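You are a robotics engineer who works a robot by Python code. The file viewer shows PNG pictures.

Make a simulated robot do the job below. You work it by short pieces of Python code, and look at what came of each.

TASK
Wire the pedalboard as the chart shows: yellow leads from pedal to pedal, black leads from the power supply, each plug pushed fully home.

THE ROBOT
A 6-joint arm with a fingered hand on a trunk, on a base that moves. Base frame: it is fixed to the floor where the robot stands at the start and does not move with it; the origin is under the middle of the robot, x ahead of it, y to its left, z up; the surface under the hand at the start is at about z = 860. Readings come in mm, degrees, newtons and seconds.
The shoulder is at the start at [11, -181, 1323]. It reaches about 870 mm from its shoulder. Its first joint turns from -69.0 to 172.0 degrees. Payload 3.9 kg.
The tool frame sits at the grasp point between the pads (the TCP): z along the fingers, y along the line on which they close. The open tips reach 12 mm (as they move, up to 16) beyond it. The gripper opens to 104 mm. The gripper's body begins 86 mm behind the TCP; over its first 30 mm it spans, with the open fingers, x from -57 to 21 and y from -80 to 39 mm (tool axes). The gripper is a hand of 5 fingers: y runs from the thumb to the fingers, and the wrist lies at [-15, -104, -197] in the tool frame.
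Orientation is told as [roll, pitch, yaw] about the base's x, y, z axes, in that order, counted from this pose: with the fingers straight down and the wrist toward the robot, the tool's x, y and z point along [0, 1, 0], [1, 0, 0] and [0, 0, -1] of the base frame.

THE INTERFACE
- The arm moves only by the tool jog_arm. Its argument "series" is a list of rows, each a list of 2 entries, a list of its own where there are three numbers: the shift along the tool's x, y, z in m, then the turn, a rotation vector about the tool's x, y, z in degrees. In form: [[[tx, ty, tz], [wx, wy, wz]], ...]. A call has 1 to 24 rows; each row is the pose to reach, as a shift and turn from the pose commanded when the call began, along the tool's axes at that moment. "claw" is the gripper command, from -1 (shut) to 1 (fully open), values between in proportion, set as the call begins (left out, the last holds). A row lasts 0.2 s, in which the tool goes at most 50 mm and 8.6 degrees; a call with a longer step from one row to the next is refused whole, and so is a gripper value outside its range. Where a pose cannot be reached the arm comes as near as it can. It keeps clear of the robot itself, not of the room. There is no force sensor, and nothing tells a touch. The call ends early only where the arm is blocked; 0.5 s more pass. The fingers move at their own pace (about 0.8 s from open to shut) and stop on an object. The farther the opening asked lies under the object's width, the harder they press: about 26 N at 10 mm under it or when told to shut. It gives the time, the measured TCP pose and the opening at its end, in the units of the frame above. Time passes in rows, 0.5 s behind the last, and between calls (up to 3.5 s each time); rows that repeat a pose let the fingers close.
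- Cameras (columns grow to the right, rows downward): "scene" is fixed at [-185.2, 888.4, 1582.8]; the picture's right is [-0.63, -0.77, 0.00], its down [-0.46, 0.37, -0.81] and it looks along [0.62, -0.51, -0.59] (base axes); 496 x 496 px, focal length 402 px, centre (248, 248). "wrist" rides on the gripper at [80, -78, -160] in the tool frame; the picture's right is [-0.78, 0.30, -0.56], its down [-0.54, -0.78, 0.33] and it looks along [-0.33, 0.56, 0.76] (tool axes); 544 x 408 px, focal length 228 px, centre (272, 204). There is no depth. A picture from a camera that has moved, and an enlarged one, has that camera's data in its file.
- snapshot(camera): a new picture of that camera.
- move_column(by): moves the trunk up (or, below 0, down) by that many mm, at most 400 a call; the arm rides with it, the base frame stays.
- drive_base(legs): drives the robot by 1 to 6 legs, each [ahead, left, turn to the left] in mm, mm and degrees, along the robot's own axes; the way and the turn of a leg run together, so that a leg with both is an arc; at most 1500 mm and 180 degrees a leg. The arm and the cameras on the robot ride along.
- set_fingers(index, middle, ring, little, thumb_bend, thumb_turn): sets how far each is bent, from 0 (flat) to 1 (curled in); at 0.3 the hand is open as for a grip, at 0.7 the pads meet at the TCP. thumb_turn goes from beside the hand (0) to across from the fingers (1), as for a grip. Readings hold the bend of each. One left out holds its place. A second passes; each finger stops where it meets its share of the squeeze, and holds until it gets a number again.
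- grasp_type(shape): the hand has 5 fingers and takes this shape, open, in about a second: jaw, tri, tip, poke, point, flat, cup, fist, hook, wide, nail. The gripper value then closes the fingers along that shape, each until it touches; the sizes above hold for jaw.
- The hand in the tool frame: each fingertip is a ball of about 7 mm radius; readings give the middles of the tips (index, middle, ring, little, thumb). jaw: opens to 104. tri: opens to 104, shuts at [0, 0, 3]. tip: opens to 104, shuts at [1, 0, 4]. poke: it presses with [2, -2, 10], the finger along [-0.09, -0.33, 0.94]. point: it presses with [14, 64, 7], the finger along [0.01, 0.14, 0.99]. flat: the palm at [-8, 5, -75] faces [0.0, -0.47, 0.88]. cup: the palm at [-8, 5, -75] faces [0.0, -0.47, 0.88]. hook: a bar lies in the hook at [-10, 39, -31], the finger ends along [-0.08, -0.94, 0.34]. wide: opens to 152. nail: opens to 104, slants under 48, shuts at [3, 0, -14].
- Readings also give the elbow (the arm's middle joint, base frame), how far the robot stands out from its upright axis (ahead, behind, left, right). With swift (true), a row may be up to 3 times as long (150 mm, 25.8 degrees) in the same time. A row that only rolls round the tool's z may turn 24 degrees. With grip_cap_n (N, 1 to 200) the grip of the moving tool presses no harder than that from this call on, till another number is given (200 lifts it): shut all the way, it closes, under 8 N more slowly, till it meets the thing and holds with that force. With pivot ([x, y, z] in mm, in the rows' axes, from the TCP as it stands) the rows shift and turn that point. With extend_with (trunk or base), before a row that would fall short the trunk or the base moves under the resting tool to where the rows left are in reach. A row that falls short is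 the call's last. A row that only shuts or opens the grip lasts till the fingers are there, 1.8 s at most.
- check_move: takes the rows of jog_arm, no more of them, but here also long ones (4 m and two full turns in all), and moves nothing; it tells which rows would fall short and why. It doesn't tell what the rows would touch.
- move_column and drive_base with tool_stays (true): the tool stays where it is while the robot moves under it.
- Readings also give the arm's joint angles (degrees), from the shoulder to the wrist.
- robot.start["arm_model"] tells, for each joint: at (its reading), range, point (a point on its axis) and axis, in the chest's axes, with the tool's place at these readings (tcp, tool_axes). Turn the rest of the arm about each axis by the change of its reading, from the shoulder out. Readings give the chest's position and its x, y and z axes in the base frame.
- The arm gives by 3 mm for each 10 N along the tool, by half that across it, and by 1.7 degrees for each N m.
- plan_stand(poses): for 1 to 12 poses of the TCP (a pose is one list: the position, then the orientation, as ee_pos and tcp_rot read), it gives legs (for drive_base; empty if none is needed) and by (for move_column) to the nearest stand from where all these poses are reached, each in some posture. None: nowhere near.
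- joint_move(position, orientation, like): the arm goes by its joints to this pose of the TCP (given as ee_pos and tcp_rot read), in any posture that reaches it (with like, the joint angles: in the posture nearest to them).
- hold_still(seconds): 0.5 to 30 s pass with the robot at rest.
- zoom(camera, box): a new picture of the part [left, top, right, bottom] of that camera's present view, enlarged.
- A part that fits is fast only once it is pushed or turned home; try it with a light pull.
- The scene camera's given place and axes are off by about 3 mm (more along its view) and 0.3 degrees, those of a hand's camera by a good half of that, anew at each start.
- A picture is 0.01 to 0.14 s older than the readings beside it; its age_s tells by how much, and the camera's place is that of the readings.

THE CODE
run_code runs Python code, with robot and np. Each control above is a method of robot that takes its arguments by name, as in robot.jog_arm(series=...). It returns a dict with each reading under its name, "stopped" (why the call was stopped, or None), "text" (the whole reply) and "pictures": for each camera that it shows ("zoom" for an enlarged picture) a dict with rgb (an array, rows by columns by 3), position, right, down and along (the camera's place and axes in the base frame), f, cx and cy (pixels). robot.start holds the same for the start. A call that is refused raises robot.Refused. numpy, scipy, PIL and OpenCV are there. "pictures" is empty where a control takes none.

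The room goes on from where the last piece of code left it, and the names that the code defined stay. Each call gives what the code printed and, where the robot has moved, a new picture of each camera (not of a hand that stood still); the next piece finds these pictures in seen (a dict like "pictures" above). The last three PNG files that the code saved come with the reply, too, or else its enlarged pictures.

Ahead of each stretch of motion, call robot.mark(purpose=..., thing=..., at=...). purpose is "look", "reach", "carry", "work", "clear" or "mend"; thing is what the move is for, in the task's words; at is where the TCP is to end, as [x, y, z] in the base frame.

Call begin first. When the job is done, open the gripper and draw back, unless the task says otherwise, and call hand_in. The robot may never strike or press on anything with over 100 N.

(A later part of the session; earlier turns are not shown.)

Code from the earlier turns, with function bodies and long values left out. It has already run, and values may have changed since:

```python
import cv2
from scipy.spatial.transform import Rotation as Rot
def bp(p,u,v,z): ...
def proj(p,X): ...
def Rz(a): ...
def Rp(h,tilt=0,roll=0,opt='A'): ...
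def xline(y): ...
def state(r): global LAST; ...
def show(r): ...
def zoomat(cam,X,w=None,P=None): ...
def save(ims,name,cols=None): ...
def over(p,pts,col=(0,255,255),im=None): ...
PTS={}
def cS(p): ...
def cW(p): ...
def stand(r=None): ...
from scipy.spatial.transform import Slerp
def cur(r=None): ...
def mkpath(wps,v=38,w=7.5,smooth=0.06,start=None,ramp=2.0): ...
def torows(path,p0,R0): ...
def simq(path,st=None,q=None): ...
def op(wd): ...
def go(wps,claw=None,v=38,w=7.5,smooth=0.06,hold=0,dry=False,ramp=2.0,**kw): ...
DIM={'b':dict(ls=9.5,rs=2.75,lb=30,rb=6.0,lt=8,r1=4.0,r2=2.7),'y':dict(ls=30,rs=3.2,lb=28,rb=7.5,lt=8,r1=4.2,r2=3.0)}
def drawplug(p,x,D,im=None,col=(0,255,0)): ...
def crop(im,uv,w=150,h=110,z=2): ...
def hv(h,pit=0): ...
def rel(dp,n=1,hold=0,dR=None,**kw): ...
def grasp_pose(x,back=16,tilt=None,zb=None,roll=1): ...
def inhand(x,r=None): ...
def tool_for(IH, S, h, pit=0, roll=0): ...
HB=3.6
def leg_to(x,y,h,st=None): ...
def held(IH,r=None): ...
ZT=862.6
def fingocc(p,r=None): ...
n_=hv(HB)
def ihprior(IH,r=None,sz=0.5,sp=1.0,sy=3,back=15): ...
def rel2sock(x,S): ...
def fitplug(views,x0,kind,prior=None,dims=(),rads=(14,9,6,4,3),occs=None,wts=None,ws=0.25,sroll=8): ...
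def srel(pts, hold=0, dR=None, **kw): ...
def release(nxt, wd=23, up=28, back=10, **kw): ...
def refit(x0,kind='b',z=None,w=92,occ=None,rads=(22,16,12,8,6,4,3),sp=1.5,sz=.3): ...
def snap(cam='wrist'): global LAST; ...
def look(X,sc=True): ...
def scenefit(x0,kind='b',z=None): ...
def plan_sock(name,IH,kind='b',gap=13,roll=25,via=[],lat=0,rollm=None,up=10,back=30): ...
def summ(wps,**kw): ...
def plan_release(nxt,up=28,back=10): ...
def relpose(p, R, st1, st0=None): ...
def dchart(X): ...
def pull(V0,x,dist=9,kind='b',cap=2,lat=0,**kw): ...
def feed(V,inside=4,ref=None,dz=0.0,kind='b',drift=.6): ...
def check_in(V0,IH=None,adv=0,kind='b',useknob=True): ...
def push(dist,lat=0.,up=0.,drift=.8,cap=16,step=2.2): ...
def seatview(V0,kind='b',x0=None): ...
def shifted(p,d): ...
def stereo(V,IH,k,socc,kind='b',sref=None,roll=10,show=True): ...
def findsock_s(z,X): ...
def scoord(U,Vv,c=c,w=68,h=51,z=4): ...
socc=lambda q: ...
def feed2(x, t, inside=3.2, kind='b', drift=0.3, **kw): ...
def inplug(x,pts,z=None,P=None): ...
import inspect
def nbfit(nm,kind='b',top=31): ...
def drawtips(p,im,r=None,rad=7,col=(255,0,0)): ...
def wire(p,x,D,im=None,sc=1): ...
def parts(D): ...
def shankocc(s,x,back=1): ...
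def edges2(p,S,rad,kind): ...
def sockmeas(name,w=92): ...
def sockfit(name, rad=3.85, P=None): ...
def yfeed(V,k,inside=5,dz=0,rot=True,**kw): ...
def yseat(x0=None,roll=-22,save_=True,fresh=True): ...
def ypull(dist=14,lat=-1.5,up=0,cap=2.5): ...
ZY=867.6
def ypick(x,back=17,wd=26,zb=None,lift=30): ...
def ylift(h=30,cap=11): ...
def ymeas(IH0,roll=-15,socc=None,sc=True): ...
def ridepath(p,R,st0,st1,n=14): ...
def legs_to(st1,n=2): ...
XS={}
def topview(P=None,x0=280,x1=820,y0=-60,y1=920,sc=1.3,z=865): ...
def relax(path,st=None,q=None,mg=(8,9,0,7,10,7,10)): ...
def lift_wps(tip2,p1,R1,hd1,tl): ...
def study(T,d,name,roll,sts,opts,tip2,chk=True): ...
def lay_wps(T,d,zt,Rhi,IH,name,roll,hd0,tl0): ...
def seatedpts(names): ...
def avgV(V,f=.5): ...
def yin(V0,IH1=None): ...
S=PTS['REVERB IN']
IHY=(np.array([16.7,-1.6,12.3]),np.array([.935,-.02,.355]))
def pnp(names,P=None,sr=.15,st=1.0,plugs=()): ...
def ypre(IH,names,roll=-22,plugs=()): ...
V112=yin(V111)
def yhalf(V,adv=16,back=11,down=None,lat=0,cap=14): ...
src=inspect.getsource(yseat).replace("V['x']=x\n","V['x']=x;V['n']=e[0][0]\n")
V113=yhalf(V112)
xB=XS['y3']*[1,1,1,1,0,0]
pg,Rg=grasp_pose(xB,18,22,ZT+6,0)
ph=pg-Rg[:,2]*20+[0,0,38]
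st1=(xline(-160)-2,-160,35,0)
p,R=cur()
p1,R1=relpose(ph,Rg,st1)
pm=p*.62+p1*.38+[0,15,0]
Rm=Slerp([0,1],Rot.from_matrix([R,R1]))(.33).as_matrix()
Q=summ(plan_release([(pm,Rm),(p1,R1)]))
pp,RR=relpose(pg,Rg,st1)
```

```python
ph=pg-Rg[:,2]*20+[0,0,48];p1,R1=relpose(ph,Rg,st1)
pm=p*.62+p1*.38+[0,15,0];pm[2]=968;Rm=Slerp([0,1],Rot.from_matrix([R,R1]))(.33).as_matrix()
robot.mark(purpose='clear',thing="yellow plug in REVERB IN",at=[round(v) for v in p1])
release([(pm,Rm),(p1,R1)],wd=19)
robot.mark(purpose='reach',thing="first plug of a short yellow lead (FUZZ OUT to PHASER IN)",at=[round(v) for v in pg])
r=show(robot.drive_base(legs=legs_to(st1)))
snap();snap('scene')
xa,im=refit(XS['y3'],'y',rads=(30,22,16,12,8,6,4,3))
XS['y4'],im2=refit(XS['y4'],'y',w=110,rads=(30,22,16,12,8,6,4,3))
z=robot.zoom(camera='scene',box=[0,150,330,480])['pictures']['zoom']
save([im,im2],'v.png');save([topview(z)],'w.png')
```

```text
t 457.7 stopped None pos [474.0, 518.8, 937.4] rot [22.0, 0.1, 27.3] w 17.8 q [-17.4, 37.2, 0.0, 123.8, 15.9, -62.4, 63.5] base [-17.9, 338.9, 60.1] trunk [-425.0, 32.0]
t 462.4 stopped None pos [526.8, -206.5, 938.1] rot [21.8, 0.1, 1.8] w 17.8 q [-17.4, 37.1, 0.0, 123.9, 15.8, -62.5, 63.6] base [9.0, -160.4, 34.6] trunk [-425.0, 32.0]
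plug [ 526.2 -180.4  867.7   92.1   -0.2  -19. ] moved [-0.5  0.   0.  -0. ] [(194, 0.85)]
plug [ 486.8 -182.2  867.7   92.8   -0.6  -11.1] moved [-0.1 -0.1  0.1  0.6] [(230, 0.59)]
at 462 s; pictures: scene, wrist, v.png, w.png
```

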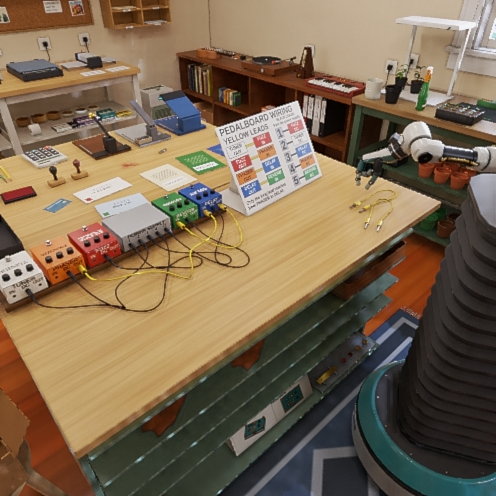

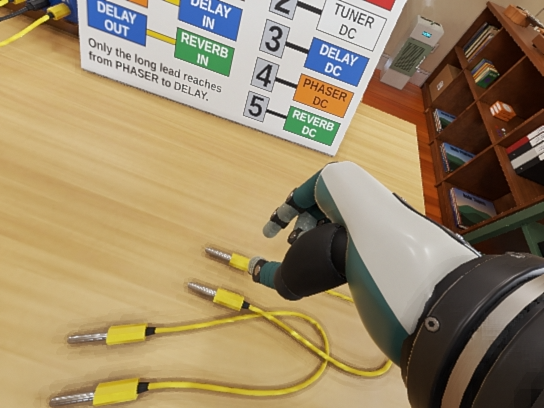

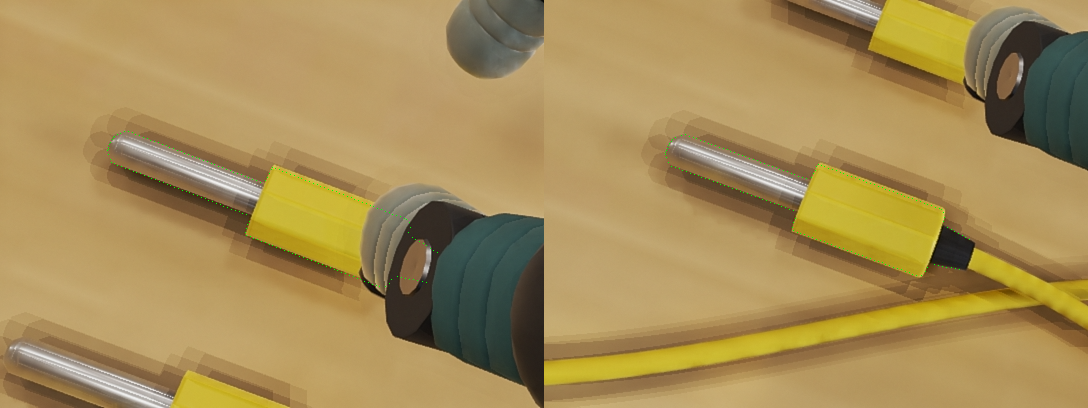

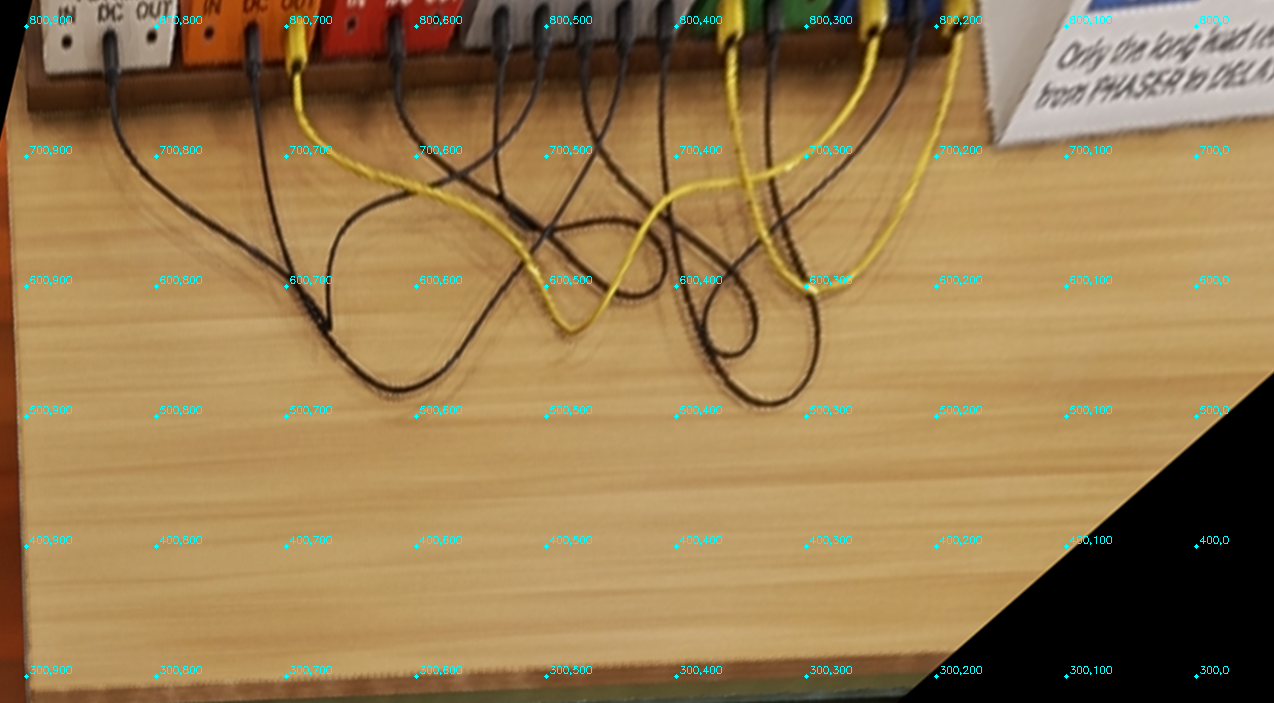

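```python
S=PTS['FUZZ OUT']
pg=ypick(xa,back=19,wd=23)
robot.mark(purpose='carry',thing="short yellow lead's first plug to FUZZ OUT",at=[698,597,908])
ylift()
V116=ymeas(IHY,roll=-19)
IH=inhand(V116['x1'])
def lift_wps(tip2,p1,R1,hd1,tl):
    p,R=cur();h0=np.degrees(np.arctan2(R[1,0],R[0,0]));Ra=Rp(h0+(hd1-h0)*.9,22+(tl-22)*.92,0)
    return [(p+[0,3,40],R),((np.r_[tip2,0]+hv(hd1)*22)*.45+p1*[.55,.55,0]+[0,0,1255],Ra),(p1,R1)]
def study(T,d,name,roll,sts,opts,tip2,chk=True):
  for yb,hb in sts:
    st1=(xline(yb)+2,yb,hb,0)
    for hd,tl in opts:
        pH,RH=np.r_[T,1324]+hv(hd)*22,Rp(hd,tl,0);p1,R1=relpose(pH,RH,st1);h1=hd+stand()[2]-hb
        pa=mkpath(lift_wps(tip2,p1,R1,h1,tl));Q=simq(pa)
        pb=mkpath(lay_wps(T,d,1292,RH,IH,name,roll,hd,tl),start=(pH,RH),v=30,smooth=.03);Q2=simq(pb+[tool_for(IH,PTS[name]+n_*8,HB,0,roll)],st=st1,q=Q[-1,:7])
        print(yb,hb,hd,tl,p1.round(),'end',Q[-1,:7].round(),'lift j2,j6 min',Q.min(0)[[1,5]].round(),'j4 max',Q[:,3].max().round(),'lay j2,j6 min',Q2.min(0)[[1,5]].round(),'j4,j7 max',Q2.max(0)[[3,6]].round(),'home j4',Q2[-1,3].round(),'err',Q[:,7].max().round(1),Q2[:,7].max().round(1),robot.check_move(series=torows(pa,*cur()))['text'][:60].split('\n')[0] if chk else '')
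study((452,830),-55,'FUZZ OUT',4,((545,64),(565,62)),((68,65),(68,70)),(486,-152))
```

```text
t 464.5 stopped None pos [526.6, -201.2, 872.5] rot [22.4, 0.4, 2.0] w 21.4 q [-15.2, 26.4, 0.0, 113.2, 12.4, -55.4, 54.1] base [9.0, -160.4, 34.6] trunk [-425.0, 32.0]
tips [-0.4, 17.4, 4.3] [0.7, -20.2, 3.1]
tips at [array([-19.5, -17. ,   0.6]), array([-18.9,  20.6,   2.4])]
t 465.3 stopped None pos [526.3, -201.1, 872.9] rot [22.4, 0.5, 2.0] w 4.2 q [-15.1, 26.5, 0.0, 113.2, 12.6, -55.5, 54.2] base [8.9, -160.4, 34.6] trunk [-425.0, 32.0]
tips [1.5, 10.6, 4.9] [1.5, -13.8, 4.1]
t 467.4 stopped None pos [527.0, -201.5, 899.7] rot [22.3, 0.7, 1.9] w 5.5 q [-15.1, 29.2, 0.0, 117.6, 13.6, -59.6, 56.7] base [8.9, -160.4, 34.6] trunk [-425.0, 32.0]
[0.8, 10.4, 4.1] [-1.2, -13.5, 4.1]
wrist+prior (array([17.355, -2.136, 12.341]), array([ 0.933, -0.058,  0.356])) [(222, 0.16)] -62
wrist free  (array([17.073, -1.628, 13.525]), array([ 0.938, -0.066,  0.34 ])) [(223, 0.29)]
stereo      (array([17.39 , -2.12 , 12.397]), array([ 0.928, -0.051,  0.37 ])) [(223, 0.2), (54, 0.43)]
545 64 68 65 [ 582. -133. 1324.] end [  42.   -8.    0.  129.  -41. -100.   76.] lift j2,j6 min [  -9. -100.] j4 max 143.0 lay j2,j6 min [  -7. -115.] j4,j7 max [134. 148.] home j4 49.0 err 0.0 10.5 every row is in reach
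545 64 68 70 [ 582. -133. 1324.] end [ 38.  -8.   0. 131. -40. -94.  80.] lift j2,j6 min [-10. -94.] j4 max 143.0 lay j2,j6 min [  -8. -115.] j4,j7 max [135. 149.] home j4 49.0 err 0.0 2.2 every row is in reach
565 62 68 65 [ 572. -131. 1324.] end [  41.   -8.    0.  132.  -40. -101.   74.] lift j2,j6 min [ -10. -101.] j4 max 143.0 lay j2,j6 min [  -8. -115.] j4,j7 max [136. 148.] home j4 50.0 err 0.0 4.7 every row is in reach
565 62 68 70 [ 572. -131. 1324.] end [ 38.  -9.   0. 134. -39. -95.  77.] lift j2,j6 min [-10. -95.] j4 max 144.0 lay j2,j6 min [  -9. -114.] j4,j7 max [137. 149.] home j4 50.0 err 1.0 0.0 every row is in reach
at 467 s; pictures: scene, wrist, v.png
```

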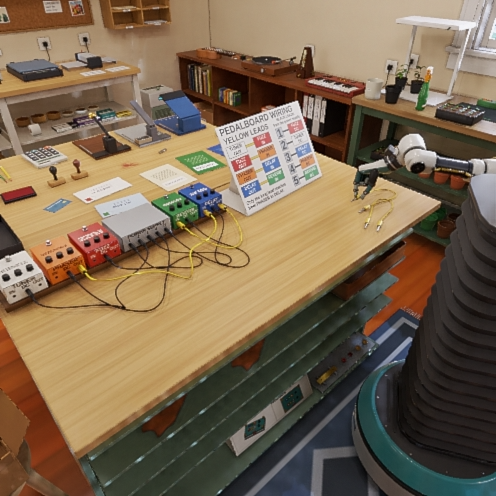

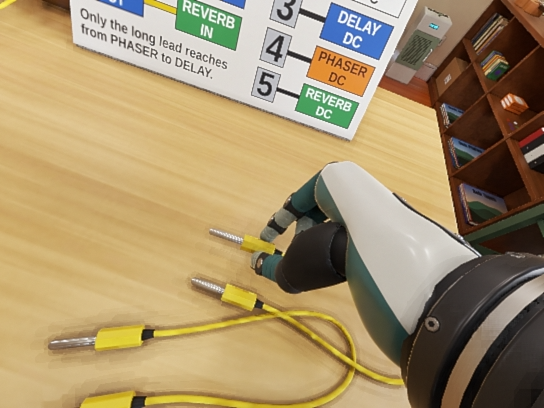

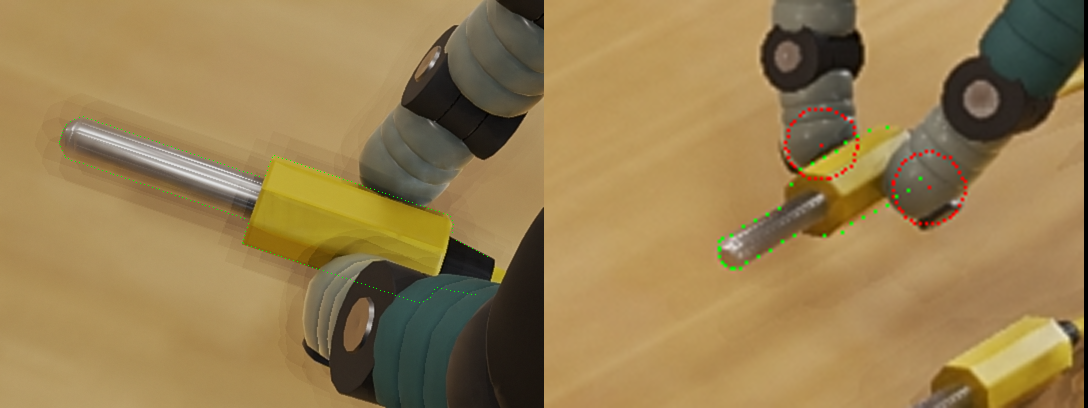

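```python
def lift_wps(tip2,p1,R1,hd1,tl):
    p,R=cur();h0=np.degrees(np.arctan2(R[1,0],R[0,0]));Ra=Rp(h0+(hd1-h0)*.92,22+(tl-22)*.85,0)
    return [(p+[4,4,40],R),((np.r_[tip2,0]+hv(hd1)*22)*.25+p1*[.75,.75,0]+[0,0,1255],Ra),(p1,R1)]
def lay_wps(T,d,zt,Rhi,IH,name,roll,hd0,tl0):
    pre=plan_sock(name,IH,'y',gap=10,lat=-.5,roll=roll,up=22,rollm=roll,back=32);W=[]
    for off,dz,f,ft in ((0,4,0,0),(40,-5,.08,0),(90,-24,.2,.02),(150,-62,.38,.07),(215,-138,.62,.22),(262,-245,.85,.55)):
        hd=hd0+(HB+6-hd0)*f;tl=tl0+(22-tl0)*ft
        W.append((np.r_[T,zt+dz]+hv(d)*off+hv(hd)*22,Rp(hd,tl,roll*f)))
    return W+pre
TT=(452,830);dd=-55;hdH,tlH=68,69;yb,hb=552,63
study(TT,dd,'FUZZ OUT',4,((yb,hb),),((hdH,tlH),),(486,-152))
st1=(xline(yb)+2,yb,hb,0);pH,RH=np.r_[TT,1324]+hv(hdH)*22,Rp(hdH,tlH,0);p1,R1=relpose(pH,RH,st1)
go(lift_wps((486,-152),p1,R1,hdH+stand()[2]-hb,tlH),v=34)
snap('scene');z0=zoomat('scene',cur()[0]-[0,0,250],170)
s0_=stand();mid=(xline(20)-4,20,55,0)
L=[leg_to(*mid[:3]),leg_to(*st1[:3],st=mid)];print(L)
r=show(robot.drive_base(legs=L))
snap('scene');p,R=cur();print('hanging point',p-hv(hdH)*22)
z=zoomat('scene',np.r_[(p-hv(hdH)*22)[:2],900],130)
save([z0,z],'v.png')
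```

```text
552 63 68 69 [ 578. -129. 1324.] end [ 39.  -9.   0. 132. -40. -95.  78.] lift j2,j6 min [ -9. -96.] j4 max 141.0 lay j2,j6 min [  -9. -113.] j4,j7 max [136. 148.] home j4 49.0 err 0.0 0.0 every row is in reach
t 471.6 stopped None pos [578.0, -125.3, 1324.3] rot [68.9, -0.2, -50.3] w 7.1 q [38.6, -9.2, 0.0, 130.3, -40.3, -93.5, 78.2] base [9.0, -160.4, 34.6] trunk [-425.0, 32.0]
tips [0.6, 9.5, 4.4] [1.6, -12.9, 3.2]
[[116.4265486022091, 139.9695415297961, 20.4], [446.72501269291007, 290.29761183191346, 8.0]]
t 476.8 stopped None pos [447.9, 859.4, 1324.8] rot [68.8, -0.3, -21.5] w 7.0 q [38.6, -8.8, 0.0, 130.8, -40.0, -93.9, 78.2] base [-37.8, 552.9, 63.6] trunk [-425.0, 32.0]
hanging point [ 439.7  839.  1324.8]
at 477 s; pictures: scene, wrist, v.png
```

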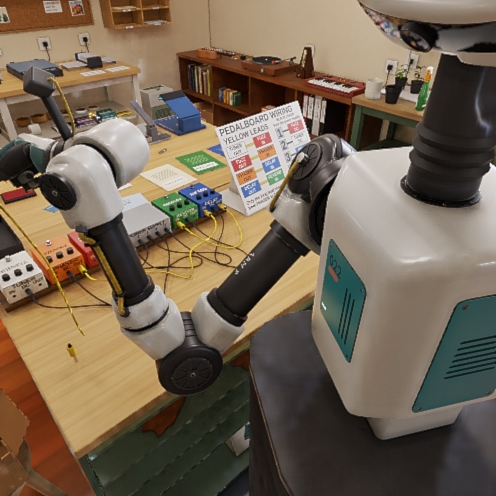

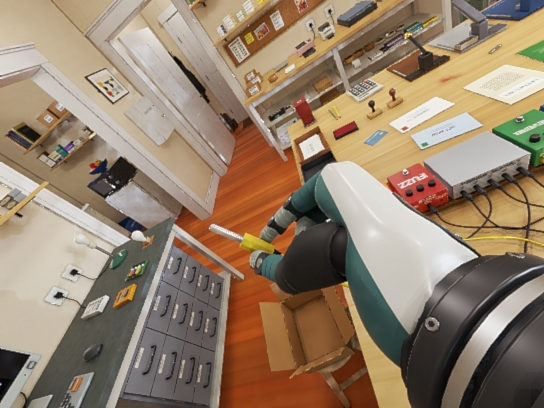

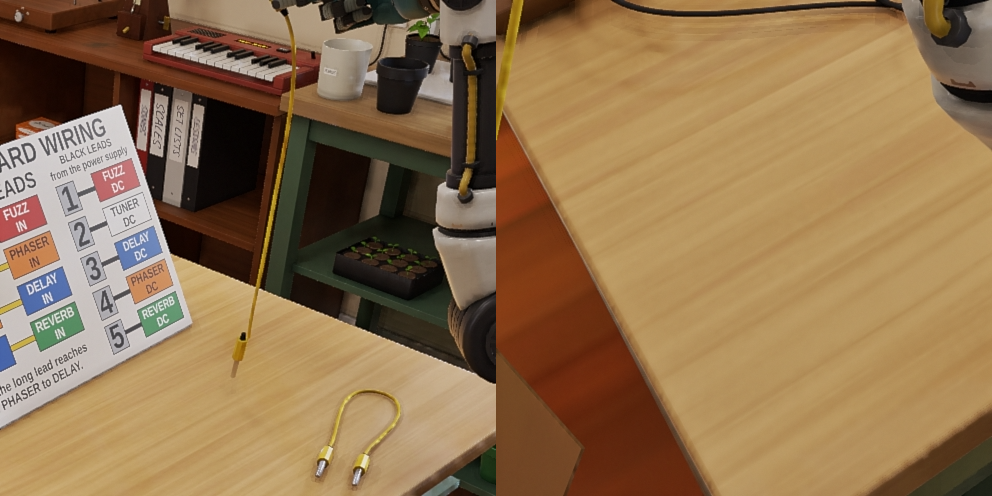

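```python
def swing(n=10):
    o=[];p,R=cur();H=p-hv(hdH)*22
    for i in range(n):
        r=robot.hold_still(seconds=.5);state(r);P=robot.snapshot(camera='scene')['pictures']['scene'];s=cS(P)
        im=P['rgb'].astype(float);m=(im[...,1]>.72*im[...,0])&(im[...,2]<.33*im[...,0])&(im[...,0]>110)
        m[:315]=0;m[:,160:]=0;m=cv2.morphologyEx(m.astype(np.uint8),cv2.MORPH_OPEN,np.ones((3,3)))
        ys,xs=np.nonzero(m)
        if len(xs): X=bp(s,xs.mean()+.5,ys.mean()+.5,940);o.append((r['time'],*(X-H)[:2].round(),len(xs)))
        else: o.append((r['time'],None))
    return o
for k_ in swing(10): print(k_)
```

```text
(481.8, None)
(482.8, np.float64(1.0), np.float64(89.0), 40)
(483.7, None)
(484.7, None)
(485.7, None)
(486.6, None)
(487.6, None)
(488.5, None)
(489.5, None)
(490.4, None)
at 491 s; pictures: scene, wrist
```

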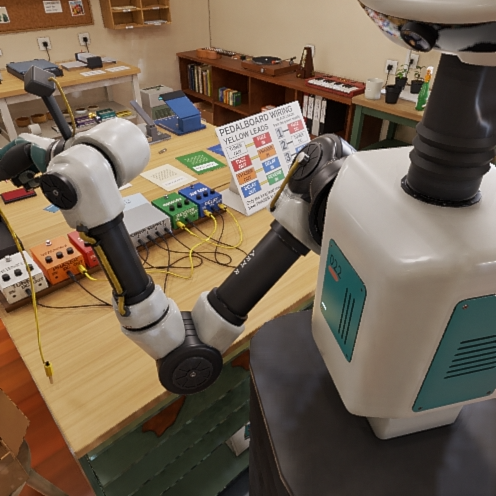

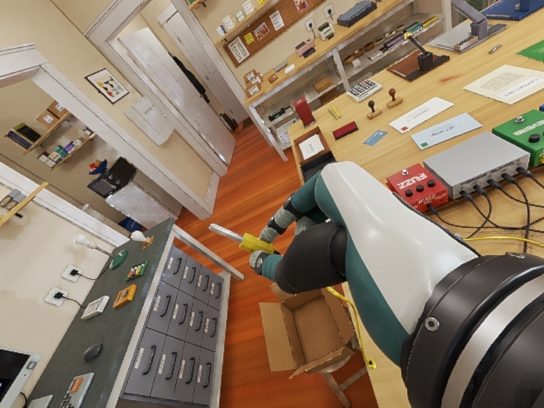

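```python
p,R=cur();H=p-hv(hdH)*22;ims=[]
for i in range(8):
    P=robot.snapshot(camera='scene')['pictures']['scene'];s=cS(P)
    im=over(s,[np.r_[H[:2],935]+[0,dy,0] for dy in (-50,0,50)]);ims.append(crop(im,(60,365),55,55,3))
save(ims,'v.png',4);print(H)
```

```text
[ 441.9  838.9 1324. ]
at 497 s; pictures: v.png
```

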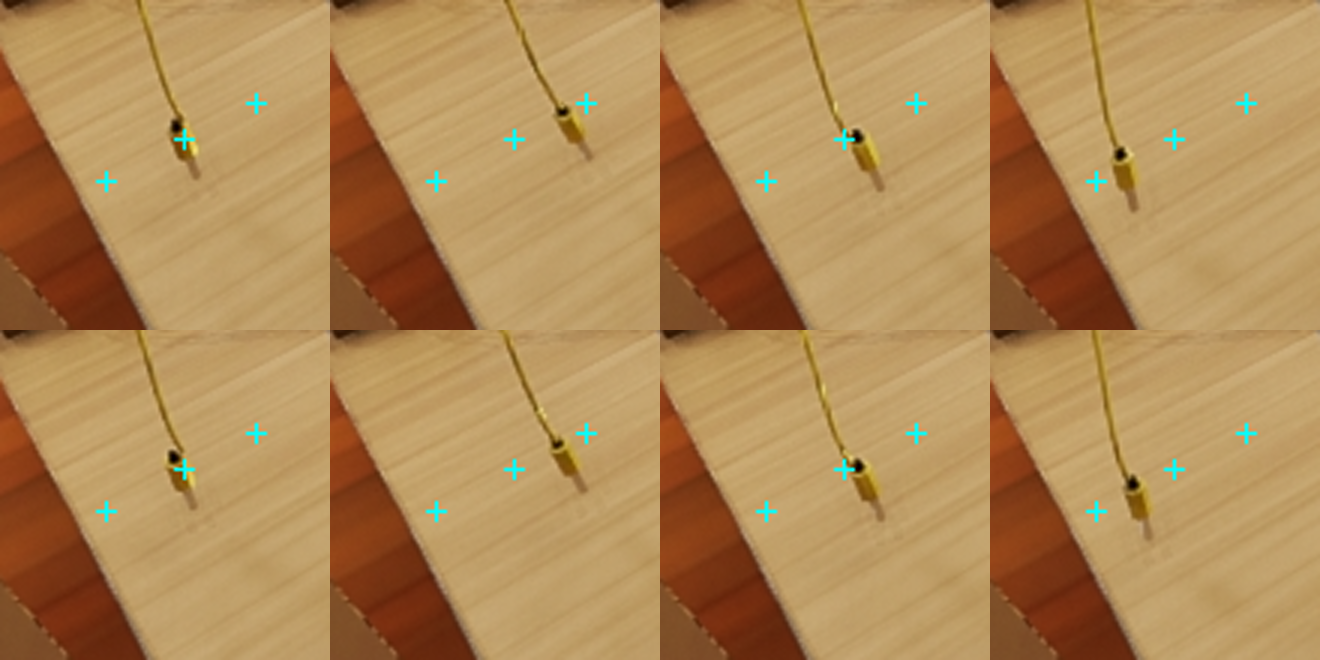

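```python
V117=ymeas(IH,roll=-19,sc=False)
IH=(inhand(V117['x1'])[0]*.6+inhand(V117['xf'])[0]*.4,inhand(V117['x1'])[1]*.6+inhand(V117['xf'])[1]*.4)
p,R=cur()
wps=lay_wps((447,829),dd,1297,R,IH,'FUZZ OUT',4,hdH,tlH)
path=mkpath(wps,v=30,smooth=.03);Q=simq(path);print(len(path),Q.min(0),Q.max(0))
c=robot.check_move(series=torows(path[:24],p,R));print(c['text'][:100])
if Q[:,7].max()<.5 and 'every row is in reach' in c['text']:
    go(wps,v=30,smooth=.03)
    V118=ypre(IH,['PHASER IN','FUZZ IN','FUZZ OUT'],roll=-19,plugs=[('PHASER OUT','y'),('FUZZ DC','b'),('1','b'),('2','b')])
```

```text
wrist+prior (array([19.276, -0.633, 12.222]), array([0.933, 0.065, 0.353])) [(237, 0.57)] -11
wrist free  (array([19.31 , -1.565,  9.955]), array([ 0.988, -0.023,  0.155])) [(237, 0.1)]
22 [  -4.3   -7.9    0.    66.5  -39.3 -113.5   78.8    0. ] [ 37.8  46.9   0.  136.2   6.8 -94.  150.7   0. ]
every row is in reach
fingertips at the last pose, as now bent (base frame): [[697.0, 585.0, 902.0],
t 509.9 stopped None pos [692.3, 593.8, 906.4] rot [16.0, 4.0, -84.7] w 0.0 q [19.8, 37.4, 0.0, 65.9, 0.7, -102.9, 136.0] base [-35.8, 552.4, 63.5] trunk [-425.0, 32.0]
tips [2.1, 2.3, 3.8] [-1.2, -8.1, 3.8]
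in hand (array([18.941, -0.677, 11.315]), array([0.961, 0.05 , 0.274])) [(12, 0.36)] -19 reading minus picture pose [-0.353  0.71   0.216]
tip rel socket (along,left,up) [-11.3  -2.5  -1.6] shoulder [-40.9  -1.8  -1.6] dh -1.3 pitch -0.1
free    (array([19.362, -1.56 ,  9.043]), array([0.988, 0.01 , 0.153])) [(13, 0.27)] -20 [-11.8  -0.9   4.5]
free    (array([19.198, -1.326, 10.416]), array([ 0.993, -0.001,  0.12 ])) [(12, 0.43)] -3 [-11.7  -0.7   4.1]
free    (array([19.155, -0.852,  9.834]), array([0.986, 0.001, 0.167])) [(14, 0.43)] 9 [-11.7  -1.2   3.2]
tip rel socket (along,left,up) [-11.8  -0.8   4.5] shoulder [-41.1  -1.1   0.8] dh 0.5 pitch 7.1
FUZZ IN [ 0.6 -7.4] 0.28; FUZZ OUT [ 0.7 -5.8] 0.27; 
PHASER OUT [ 1.3 -0.8  0. ] dh 0.1 [(225, 0.18)] camera left/up -0.217
FUZZ DC [ 0.3 -1.3  0. ] dh 0.7 [(130, 0.56)] camera left/up 0.172
1 [ 3.2 -0.2 -0. ] dh -1.4 [(118, 0.18)] camera left/up 0.587
2 [ 2.5  0.1 -0. ] dh -2.0 [(95, 0.27)] camera left/up 0.747
socket in the picture frame (along,left,up) [ 0.4 -0.8 -0.7] +- [0.2 0.1 0.4] res [ 0.2 -0.2 -0.6  1.4 -0.4  2.6 -0.5 -1.2]
tip against socket [-11.7  -1.7  -1. ] free [-12.2  -0.1   5.1]
at 520 s; pictures: scene, wrist, v.png
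```

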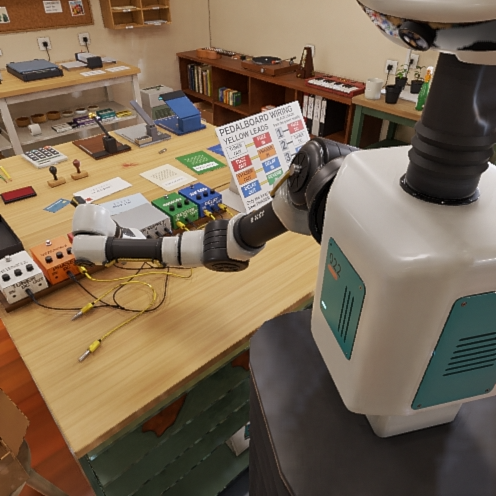

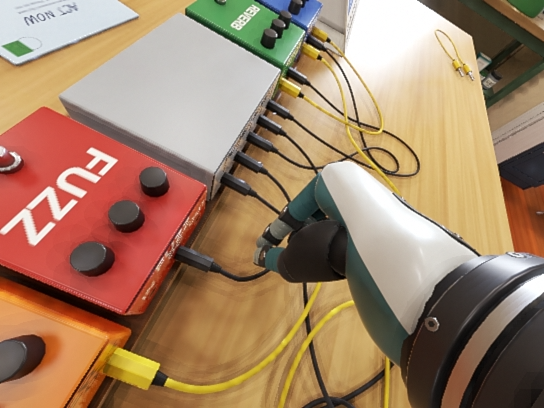

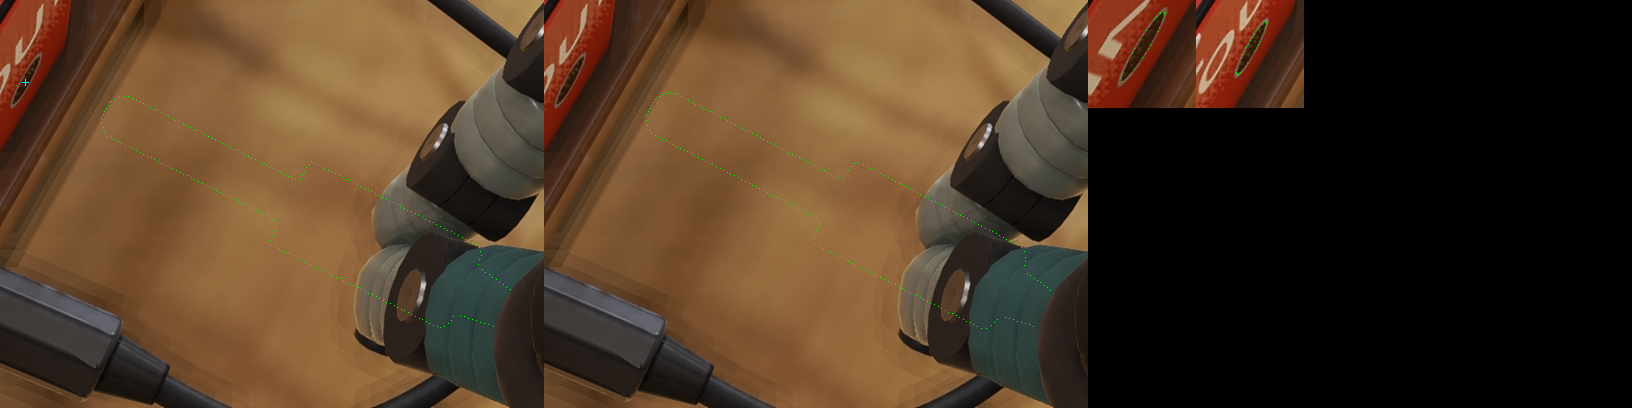

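```python
snap('scene')
z=robot.zoom(camera='scene',box=[30,240,190,400])['pictures']['zoom']
z1=zoomat('scene',(90,350),60);z2=zoomat('scene',(85,310),60)
save([z,z1,z2],'v.png');save([topview(z,x0=380,x1=780,y0=480,y1=900,sc=2.2)],'w.png')
```

```text
at 523 s; pictures: v.png, w.png
```

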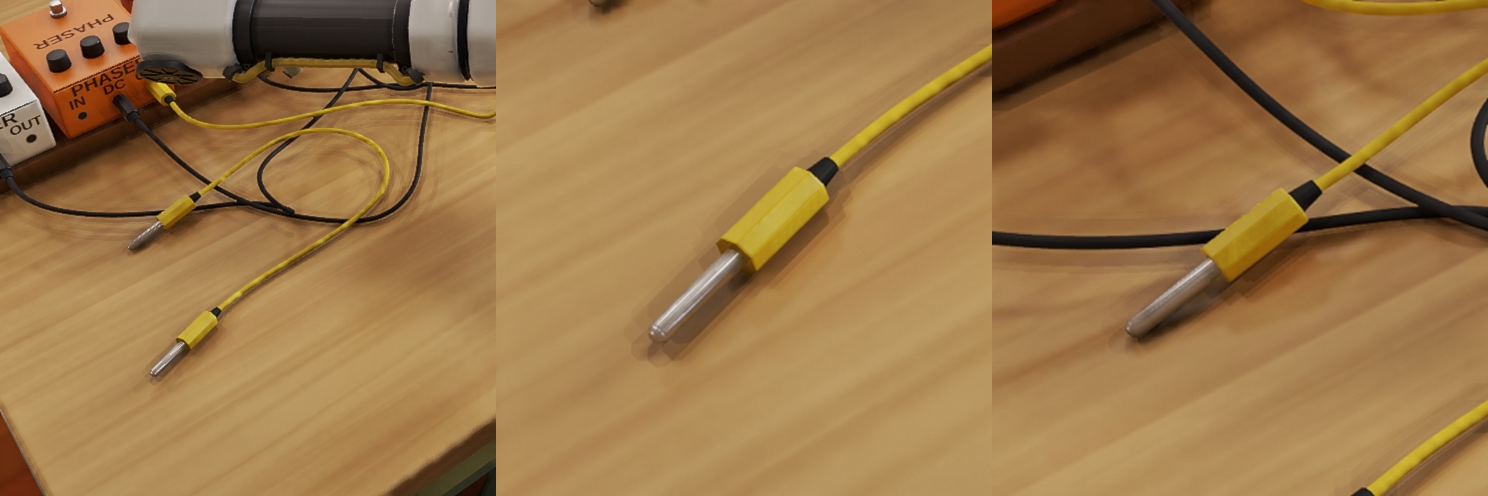

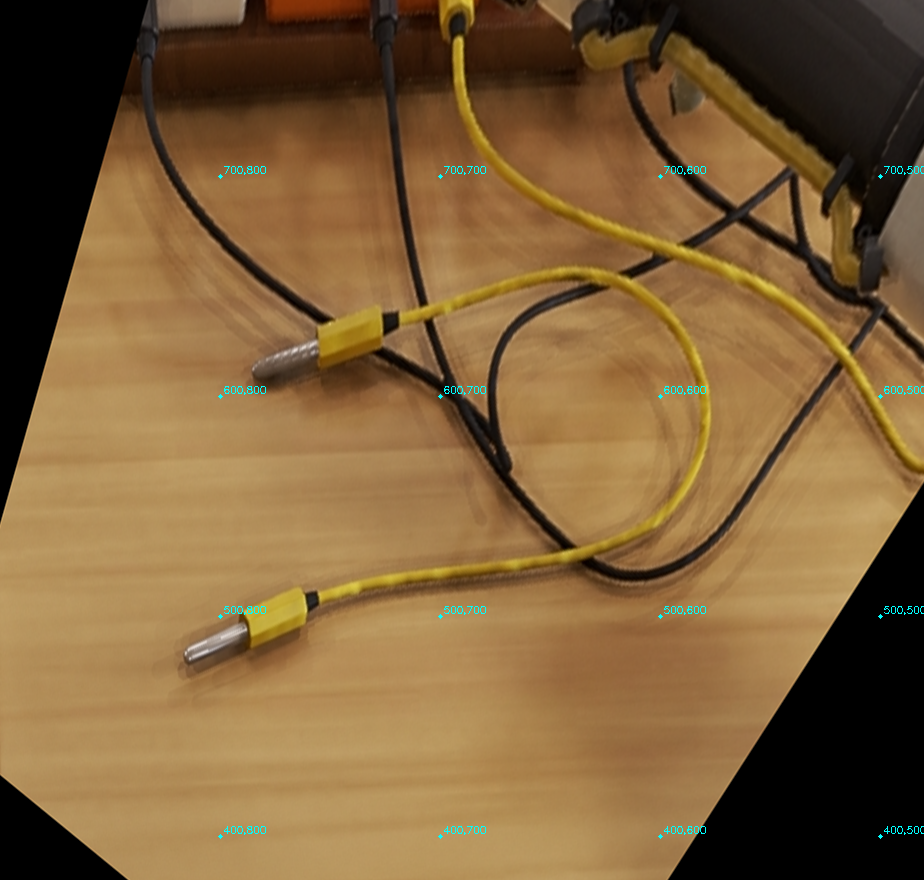

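```python
def sfind(z,tip,back,zz=None):
    zz=zz or ZY;zc=cS(z);a=bp(zc,*tip,zz);b=bp(zc,*back,zz);d=(a-b)/np.linalg.norm(a-b)
    return np.r_[(a+b)/2+d*2.8,np.degrees(np.arctan2(d[1],d[0])),0,-12]
xP1,im=scenefit(sfind(z1,(650-496,338),(832-496,163)),'y',z=ZY)
x0_=sfind(z2,(1127-992,333),(1316-992,188),ZY+2.5);s=cS(z2)
xP2,D,sd,e=fitplug([s],x0_,'y',prior=lambda x:[(x[2]-ZY-2)/1.5,(x[4]+6)/2],rads=(30,20,12,6,4,3));print(xP2,e)
S=PTS['FUZZ OUT']
pg,Rg=grasp_pose(xP2*[1,1,1,1,0,0],18,22,ZT+6,0);ph=pg-Rg[:,2]*18+[0,0,22]
p,R=cur();pm=p*.55+ph*.45+[-22,0,0];pm[2]=945;Rm=Slerp([0,1],Rot.from_matrix([R,Rg]))(.4).as_matrix()
wps=[(p-R[:,2]*18-n_*8,R),(pm,Rm),(ph,Rg)]
Q=summ(wps);print(simq([(pg,Rg)],q=Q[-1,:7]))
assert Q[:,7].max()<.5 and Q[:,1].max()<72
robot.mark(purpose='mend',thing="dropped plug of the short yellow lead, to pick it up again",at=[round(v) for v in pg])
go(wps,claw=op(23),grip_cap_n=6,smooth=.04)
snap();snap('scene')
w=cW(zoomat('wrist',xP2[:3],92));s=cS(zoomat('scene',xP2[:3],83));s['new']=0
xa,D,sd,e=fitplug([w,s],xP2,'y',occs=[fingocc(w),fingocc(s)],wts=[1,1.5],rads=(22,16,12,8,6,4,3),sroll=20);print(xa,sd,e)
save([drawplug(w,xa,D),crop(drawplug(s,xa,D),proj(s,xa[:3]),136,102,2)],'v.png')
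```

```text
scene fit [490.9 789.2 867.6 115.    0.9   1.5] [-0.7 -0.  -0.   1.5] [(183, 0.26)]
[617.  755.8 869.1 105.2  -5.1  -7.7] [(198, 0.48)]
17 min [  -9.7   38.3    0.    68.8    2.2 -105.7   69.5    0. ] max [ 17.8  49.5   0.  100.9  26.  -48.5 135.8   0. ] step 7.8375739343512265
[[ -4.5  42.2   0.   88.9  22.8 -46.2  63.7   0. ]]
t 529.7 stopped None pos [623.5, 731.2, 911.2] rot [21.8, -0.4, 15.1] w 19.9 q [-6.7, 48.0, 0.0, 94.9, 24.4, -49.2, 68.8] base [-35.8, 552.4, 63.5] trunk [-425.0, 32.0]
tips [0.0, 18.2, 4.1] [0.1, -19.4, 3.4]
[615.9 756.7 869.8  97.  -13.1  -5. ] [0.1 0.1 0.3 0.5 0.8 1.8] [(208, 0.78), (176, 0.72)]
at 530 s; pictures: scene, wrist, v.png
```

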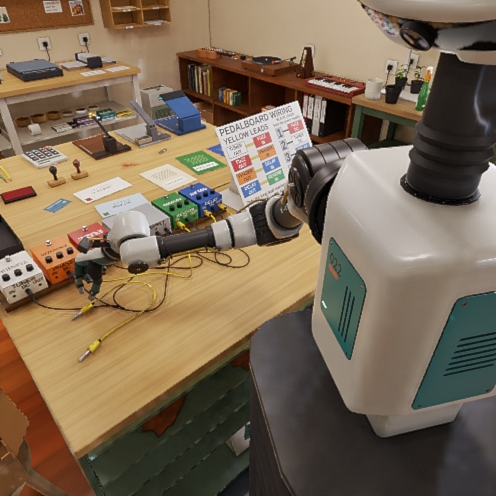

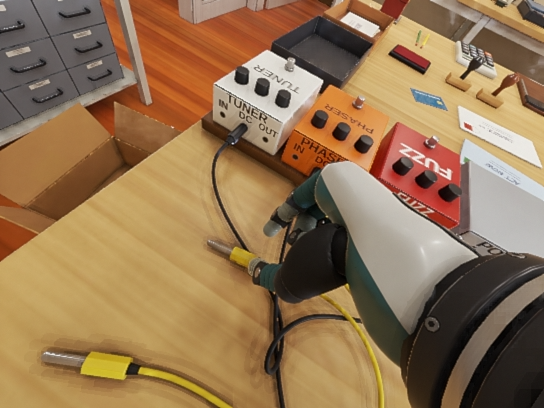

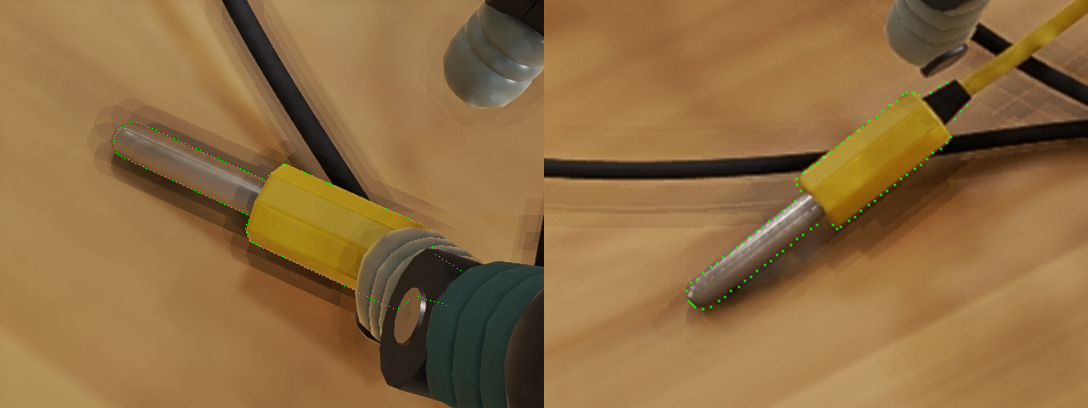

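```python
pit=-12.3;back=18
c=xa[:3]-hv(xa[3],pit)*back+[0,0,.6];Rg=Rp(xa[3],22+pit,0);pg=c-Rg@np.array([.4,-.9,3.6]);print(c,pg)
go([(pg+[0,0,15]-hv(xa[3])*2,Rg),(pg,Rg)],v=10,w=5,smooth=.08)
r=rel([0,0,0],1,hold=0,claw=-1,grip_cap_n=6)
robot.mark(purpose='carry',thing="short yellow lead's first plug to FUZZ OUT",at=[698,597,908])
ylift()
V119=ymeas((np.array([17.3,-1.6,10.3]),np.array([.93,-.02,.37])),roll=-5)
```

```text
[618.1 739.2 874.2] [619.1 738.4 877.7]
t 531.4 stopped None pos [619.0, 737.8, 877.3] rot [9.8, 0.3, 7.2] w 19.9 q [4.5, 33.5, 0.0, 87.8, 6.2, -65.3, 63.9] base [-35.8, 552.4, 63.5] trunk [-425.0, 32.0]
tips [0.0, 18.2, 4.1] [0.1, -19.4, 3.4]
t 532.8 stopped None pos [619.2, 737.8, 877.5] rot [9.9, 0.3, 7.2] w 6.9 q [4.5, 33.5, 0.0, 87.9, 6.2, -65.2, 64.0] base [-35.8, 552.4, 63.5] trunk [-425.0, 32.0]
tips [2.2, 8.9, 4.6] [-0.2, -14.3, 3.4]
t 534.3 stopped None pos [620.8, 738.4, 907.6] rot [9.9, 0.2, 7.2] w 6.3 q [4.1, 36.4, 0.0, 92.6, 8.8, -69.6, 64.8] base [-35.8, 552.4, 63.5] trunk [-425.0, 32.0]
[2.6, 8.2, 4.8] [-1.3, -13.9, 2.9]
wrist+prior (array([16.82 ,  2.487, 10.287]), array([0.924, 0.097, 0.37 ])) [(100, 1.17)] 26
wrist free  (array([16.147,  3.511, 11.868]), array([0.917, 0.111, 0.382])) [(93, 1.27)]
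stereo      (array([12.59 ,  8.582, 22.001]), array([0.967, 0.071, 0.246])) [(88, 1.69), (75, 1.5)]
at 534 s; pictures: scene, wrist, v.png
```

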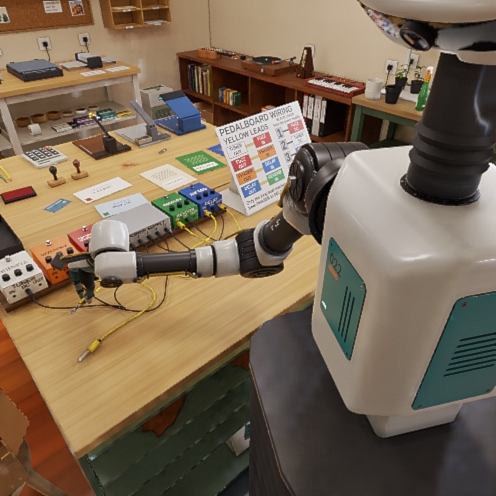

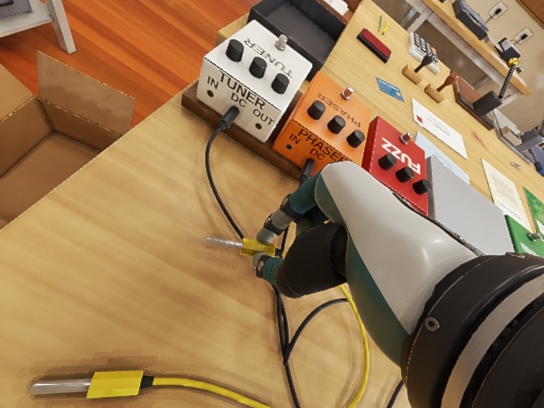

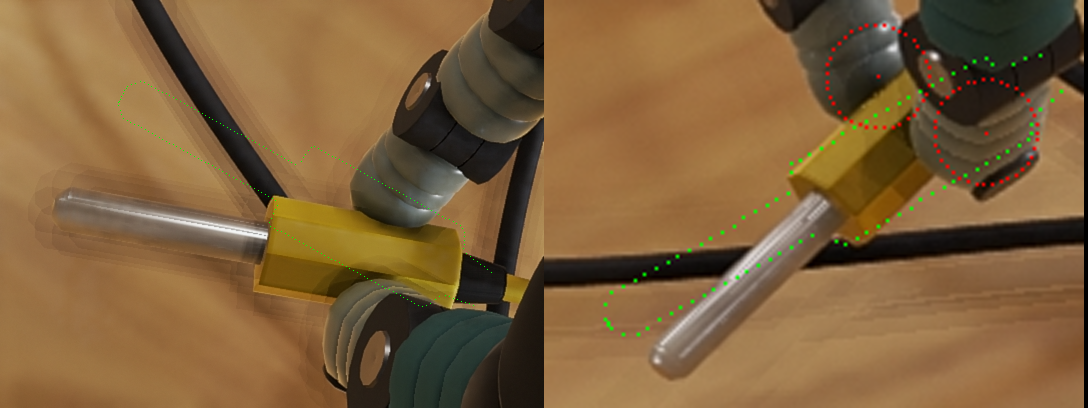

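```python
def ymeas(IH0,roll=-15,socc=None,sc=True,yaws=(0,-7,-14,7)):
    xg=held(IH0);V=look(xg[:3]);w=cW(V['a']);s=cS(V['s']);s['new']=1;best=None
    for yw in yaws:
        a=Rz(yw)@IH0[1];IH1=(IH0[0]-IH0[1]*17+a*17,a);xg=held(IH1);xg[5]=roll
        x1,D,sd,e=fitplug([w],xg,'y',occs=[fingocc(w)],prior=ihprior(IH0,sz=.3,sp=.5),rads=(22,16,12,8,6,4,3),ws=1,sroll=20)
        if best is None or e[0][0]>best[1][0][0]: best=(x1,e)
        if e[0][0]>205: break
    x1,e=best
    with np.printoptions(precision=3): print('wrist+prior',inhand(x1),e,round(x1[5]))
    for dr in (0,22):
        xf,D,sd,e=fitplug([w],x1+[0,0,0,0,0,dr],'y',occs=[fingocc(w)],rads=(8,6,4,3,3),ws=1,sroll=20)
        with np.printoptions(precision=3): print('wrist free ',inhand(xf),e,round(xf[5]))
        if dr==0 or e[0][1]<bf[0]: bf=(e[0][1],xf)
    xf=bf[1];x=xf
    if sc:
        x,D,sd,e=fitplug([w,s],xf,'y',occs=[fingocc(w),socc or fingocc(s)],wts=[1,1.5],rads=(16,12,12,8,6,4,3,3),ws=1,sroll=20)
        with np.printoptions(precision=3): print('stereo     ',inhand(x),e)
    V['x']=x;V['x1']=x1;V['xf']=xf
    save([drawplug(w,x,D),crop(drawtips(s,drawplug(s,x,D)),proj(s,x[:3]),90,68,3)],'v.png');return V
V119=ymeas((np.array([17.3,-1.6,10.3]),np.array([.93,-.02,.37])),roll=-5,yaws=(-14,-7));print(LAST['time'],LAST['width'])
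```

```text
wrist+prior (array([17.17 , -6.52 , 10.293]), array([ 0.906, -0.205,  0.37 ])) [(204, 1.68)] -22
wrist free  (array([16.479, -5.853, 12.97 ]), array([ 0.916, -0.218,  0.338])) [(217, 0.33)] -9
wrist free  (array([16.857, -6.183, 12.299]), array([ 0.918, -0.222,  0.33 ])) [(208, 0.3)] -10
stereo      (array([17.612, -6.199, 10.905]), array([ 0.912, -0.196,  0.36 ])) [(203, 1.45), (106, 0.37)]
534.3 6.3
at 534 s; pictures: v.png
```

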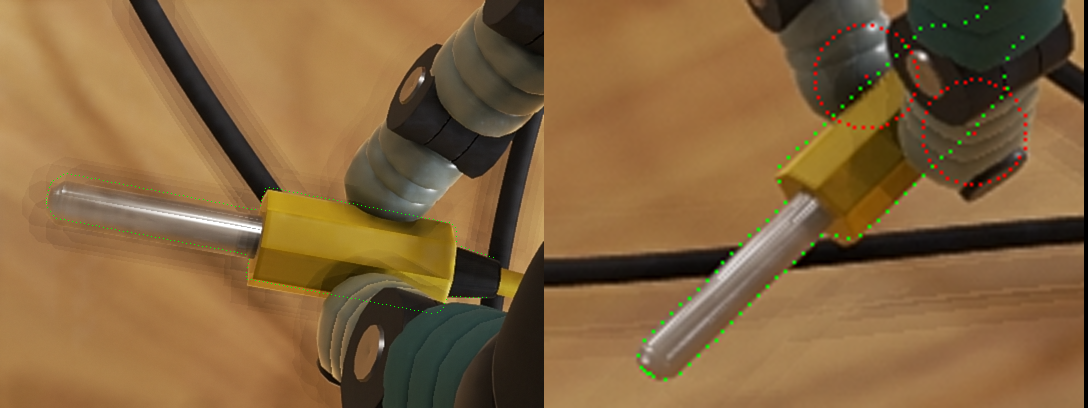

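```python
IH=(np.array([17.1,-5.3,11.7]),np.array([.922,-.16,.35]))
p,R=cur();pv,Rv=tool_for(IH,S-n_*125+[0,55,30],HB+45,0,2)
wps=plan_sock('FUZZ OUT',IH,'y',gap=12,lat=-.5,roll=4,up=12,rollm=3,back=22,via=[(pv,Rv)]);Q=summ(wps)
assert Q[:,7].max()<.5
go(wps,v=28,smooth=.05)
def ypre(IH,names,roll=-22,plugs=(),yaws=(0,6,-6,12)):
    xg=held(IH);V=look(xg[:3]+n_*2);w=cW(V['a']);oc=fingocc(w);best=None
    for yw in yaws:
        a=Rz(yw)@IH[1];IH1=(IH[0]-IH[1]*17+a*17,a);xg=held(IH1);xg[5]=roll
        x,D,sd,e=fitplug([w],xg,'y',occs=[oc],prior=ihprior(IH,sz=.1,sp=.25),rads=(22,16,12,8,6,4,3),ws=1,sroll=20)
        if best is None or e[0][0]>best[1][0][0]: best=(x,e)
        if e[0][0]>205: break
    x,e=best
    with np.printoptions(precision=3): print('in hand',inhand(x),e,round(x[5]),'reading minus picture pose',Rz(HB).T@(np.array(LAST['ee_read'])-LAST['ee_pos']))
    V['t'],V['sh']=rel2sock(x,S);V['x']=x
    fs=[]
    for dr in (0,15,30):
        xf,D,sd,e=fitplug([w],x+[0,0,0,0,0,dr],'y',occs=[oc],rads=(8,6,4,3,3),ws=1,sroll=20);fs.append((e[0][1],xf))
        with np.printoptions(precision=3): print('free   ',inhand(xf),e,round(xf[5]),(Rz(HB).T@(xf[:3]+hv(xf[3],xf[4])*DIM['y']['ls']-S)).round(1))
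    xf=min(fs,key=lambda k:k[0])[1]
    V['tf'],_=rel2sock(xf,S);V['xf']=xf
    V['k'],ims=pnp(names,plugs=plugs);print('tip against socket',(V['t']-V['k']).round(1),'free',(V['tf']-V['k']).round(1))
    save([over(w,[S+Rz(HB)@V['k']],im=drawplug(w,x,D)),drawplug(w,xf,D),cv2.resize(np.hstack(ims+[np.zeros((300,300,3),np.uint8)]*max(0,4-len(ims)))[:,:1500],None,fx=.36,fy=.36)],'v.png');return V
V120=ypre(IH,['PHASER IN','FUZZ IN','FUZZ OUT'],roll=-10,plugs=[('PHASER OUT','y'),('FUZZ DC','b'),('1','b'),('2','b')])
```

```text
17 min [  -5.3   35.5    0.    61.2   -2.3 -107.7   67.6    0. ] max [ 23.1  41.9   0.  102.6   9.2 -70.  145.8   0. ] step 8.510414470856077
t 538.6 stopped None pos [691.7, 595.3, 909.1] rot [20.1, 3.6, -95.5] w 5.6 q [24.3, 34.9, 0.0, 60.3, -3.6, -104.9, 145.5] base [-35.8, 552.4, 63.5] trunk [-425.0, 32.0]
tips [2.6, 8.2, 4.8] [-1.3, -13.9, 2.9]
in hand (array([17.26 , -6.72 , 11.705]), array([ 0.907, -0.236,  0.35 ])) [(250, 0.61)] -10 reading minus picture pose [-1.909 -0.188  0.935]
tip rel socket (along,left,up) [-10.6   5.2   1.3] shoulder [-40.    2.8   1.4] dh 4.7 pitch -0.2
free    (array([17.179, -6.479, 12.4  ]), array([ 0.896, -0.221,  0.386])) [(250, 0.49)] -5 [-10.4   4.6  -0.5]
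free    (array([17.307, -6.661, 12.049]), array([ 0.891, -0.215,  0.399])) [(251, 0.45)] -9 [-10.4   4.6  -0.6]
free    (array([17.38 , -6.724, 11.903]), array([ 0.887, -0.213,  0.41 ])) [(251, 0.45)] 21 [-10.4   4.6  -0.8]
tip rel socket (along,left,up) [-10.4   4.6  -0.6] shoulder [-39.9   2.7   1.1] dh 3.7 pitch -3.2
FUZZ IN [-11.8   1. ] 0.28; FUZZ OUT [-9.7 -0.3] 0.28; 
PHASER OUT [ 2.   0.2 -0. ] dh -0.1 [(190, 0.35)] camera left/up -0.222
FUZZ DC [ 1.3 -0.1  0. ] dh 1.0 [(115, 0.42)] camera left/up 0.159
1 [ 4.3  1.1 -0. ] dh -1.2 [(123, 0.2)] camera left/up 0.567
2 [ 3.7  1.4 -0. ] dh -1.8 [(105, 0.36)] camera left/up 0.723
socket in the picture frame (along,left,up) [ 1.4  0.3 -0.9] +- [0.1 0.1 0.4] res [ 0.2 -0.4 -0.2  1.8 -0.2  2.1 -0.6 -0.9]
tip against socket [-11.9   4.9   2.2] free [-11.8   4.3   0.4]
at 539 s; pictures: scene, wrist, v.png
```

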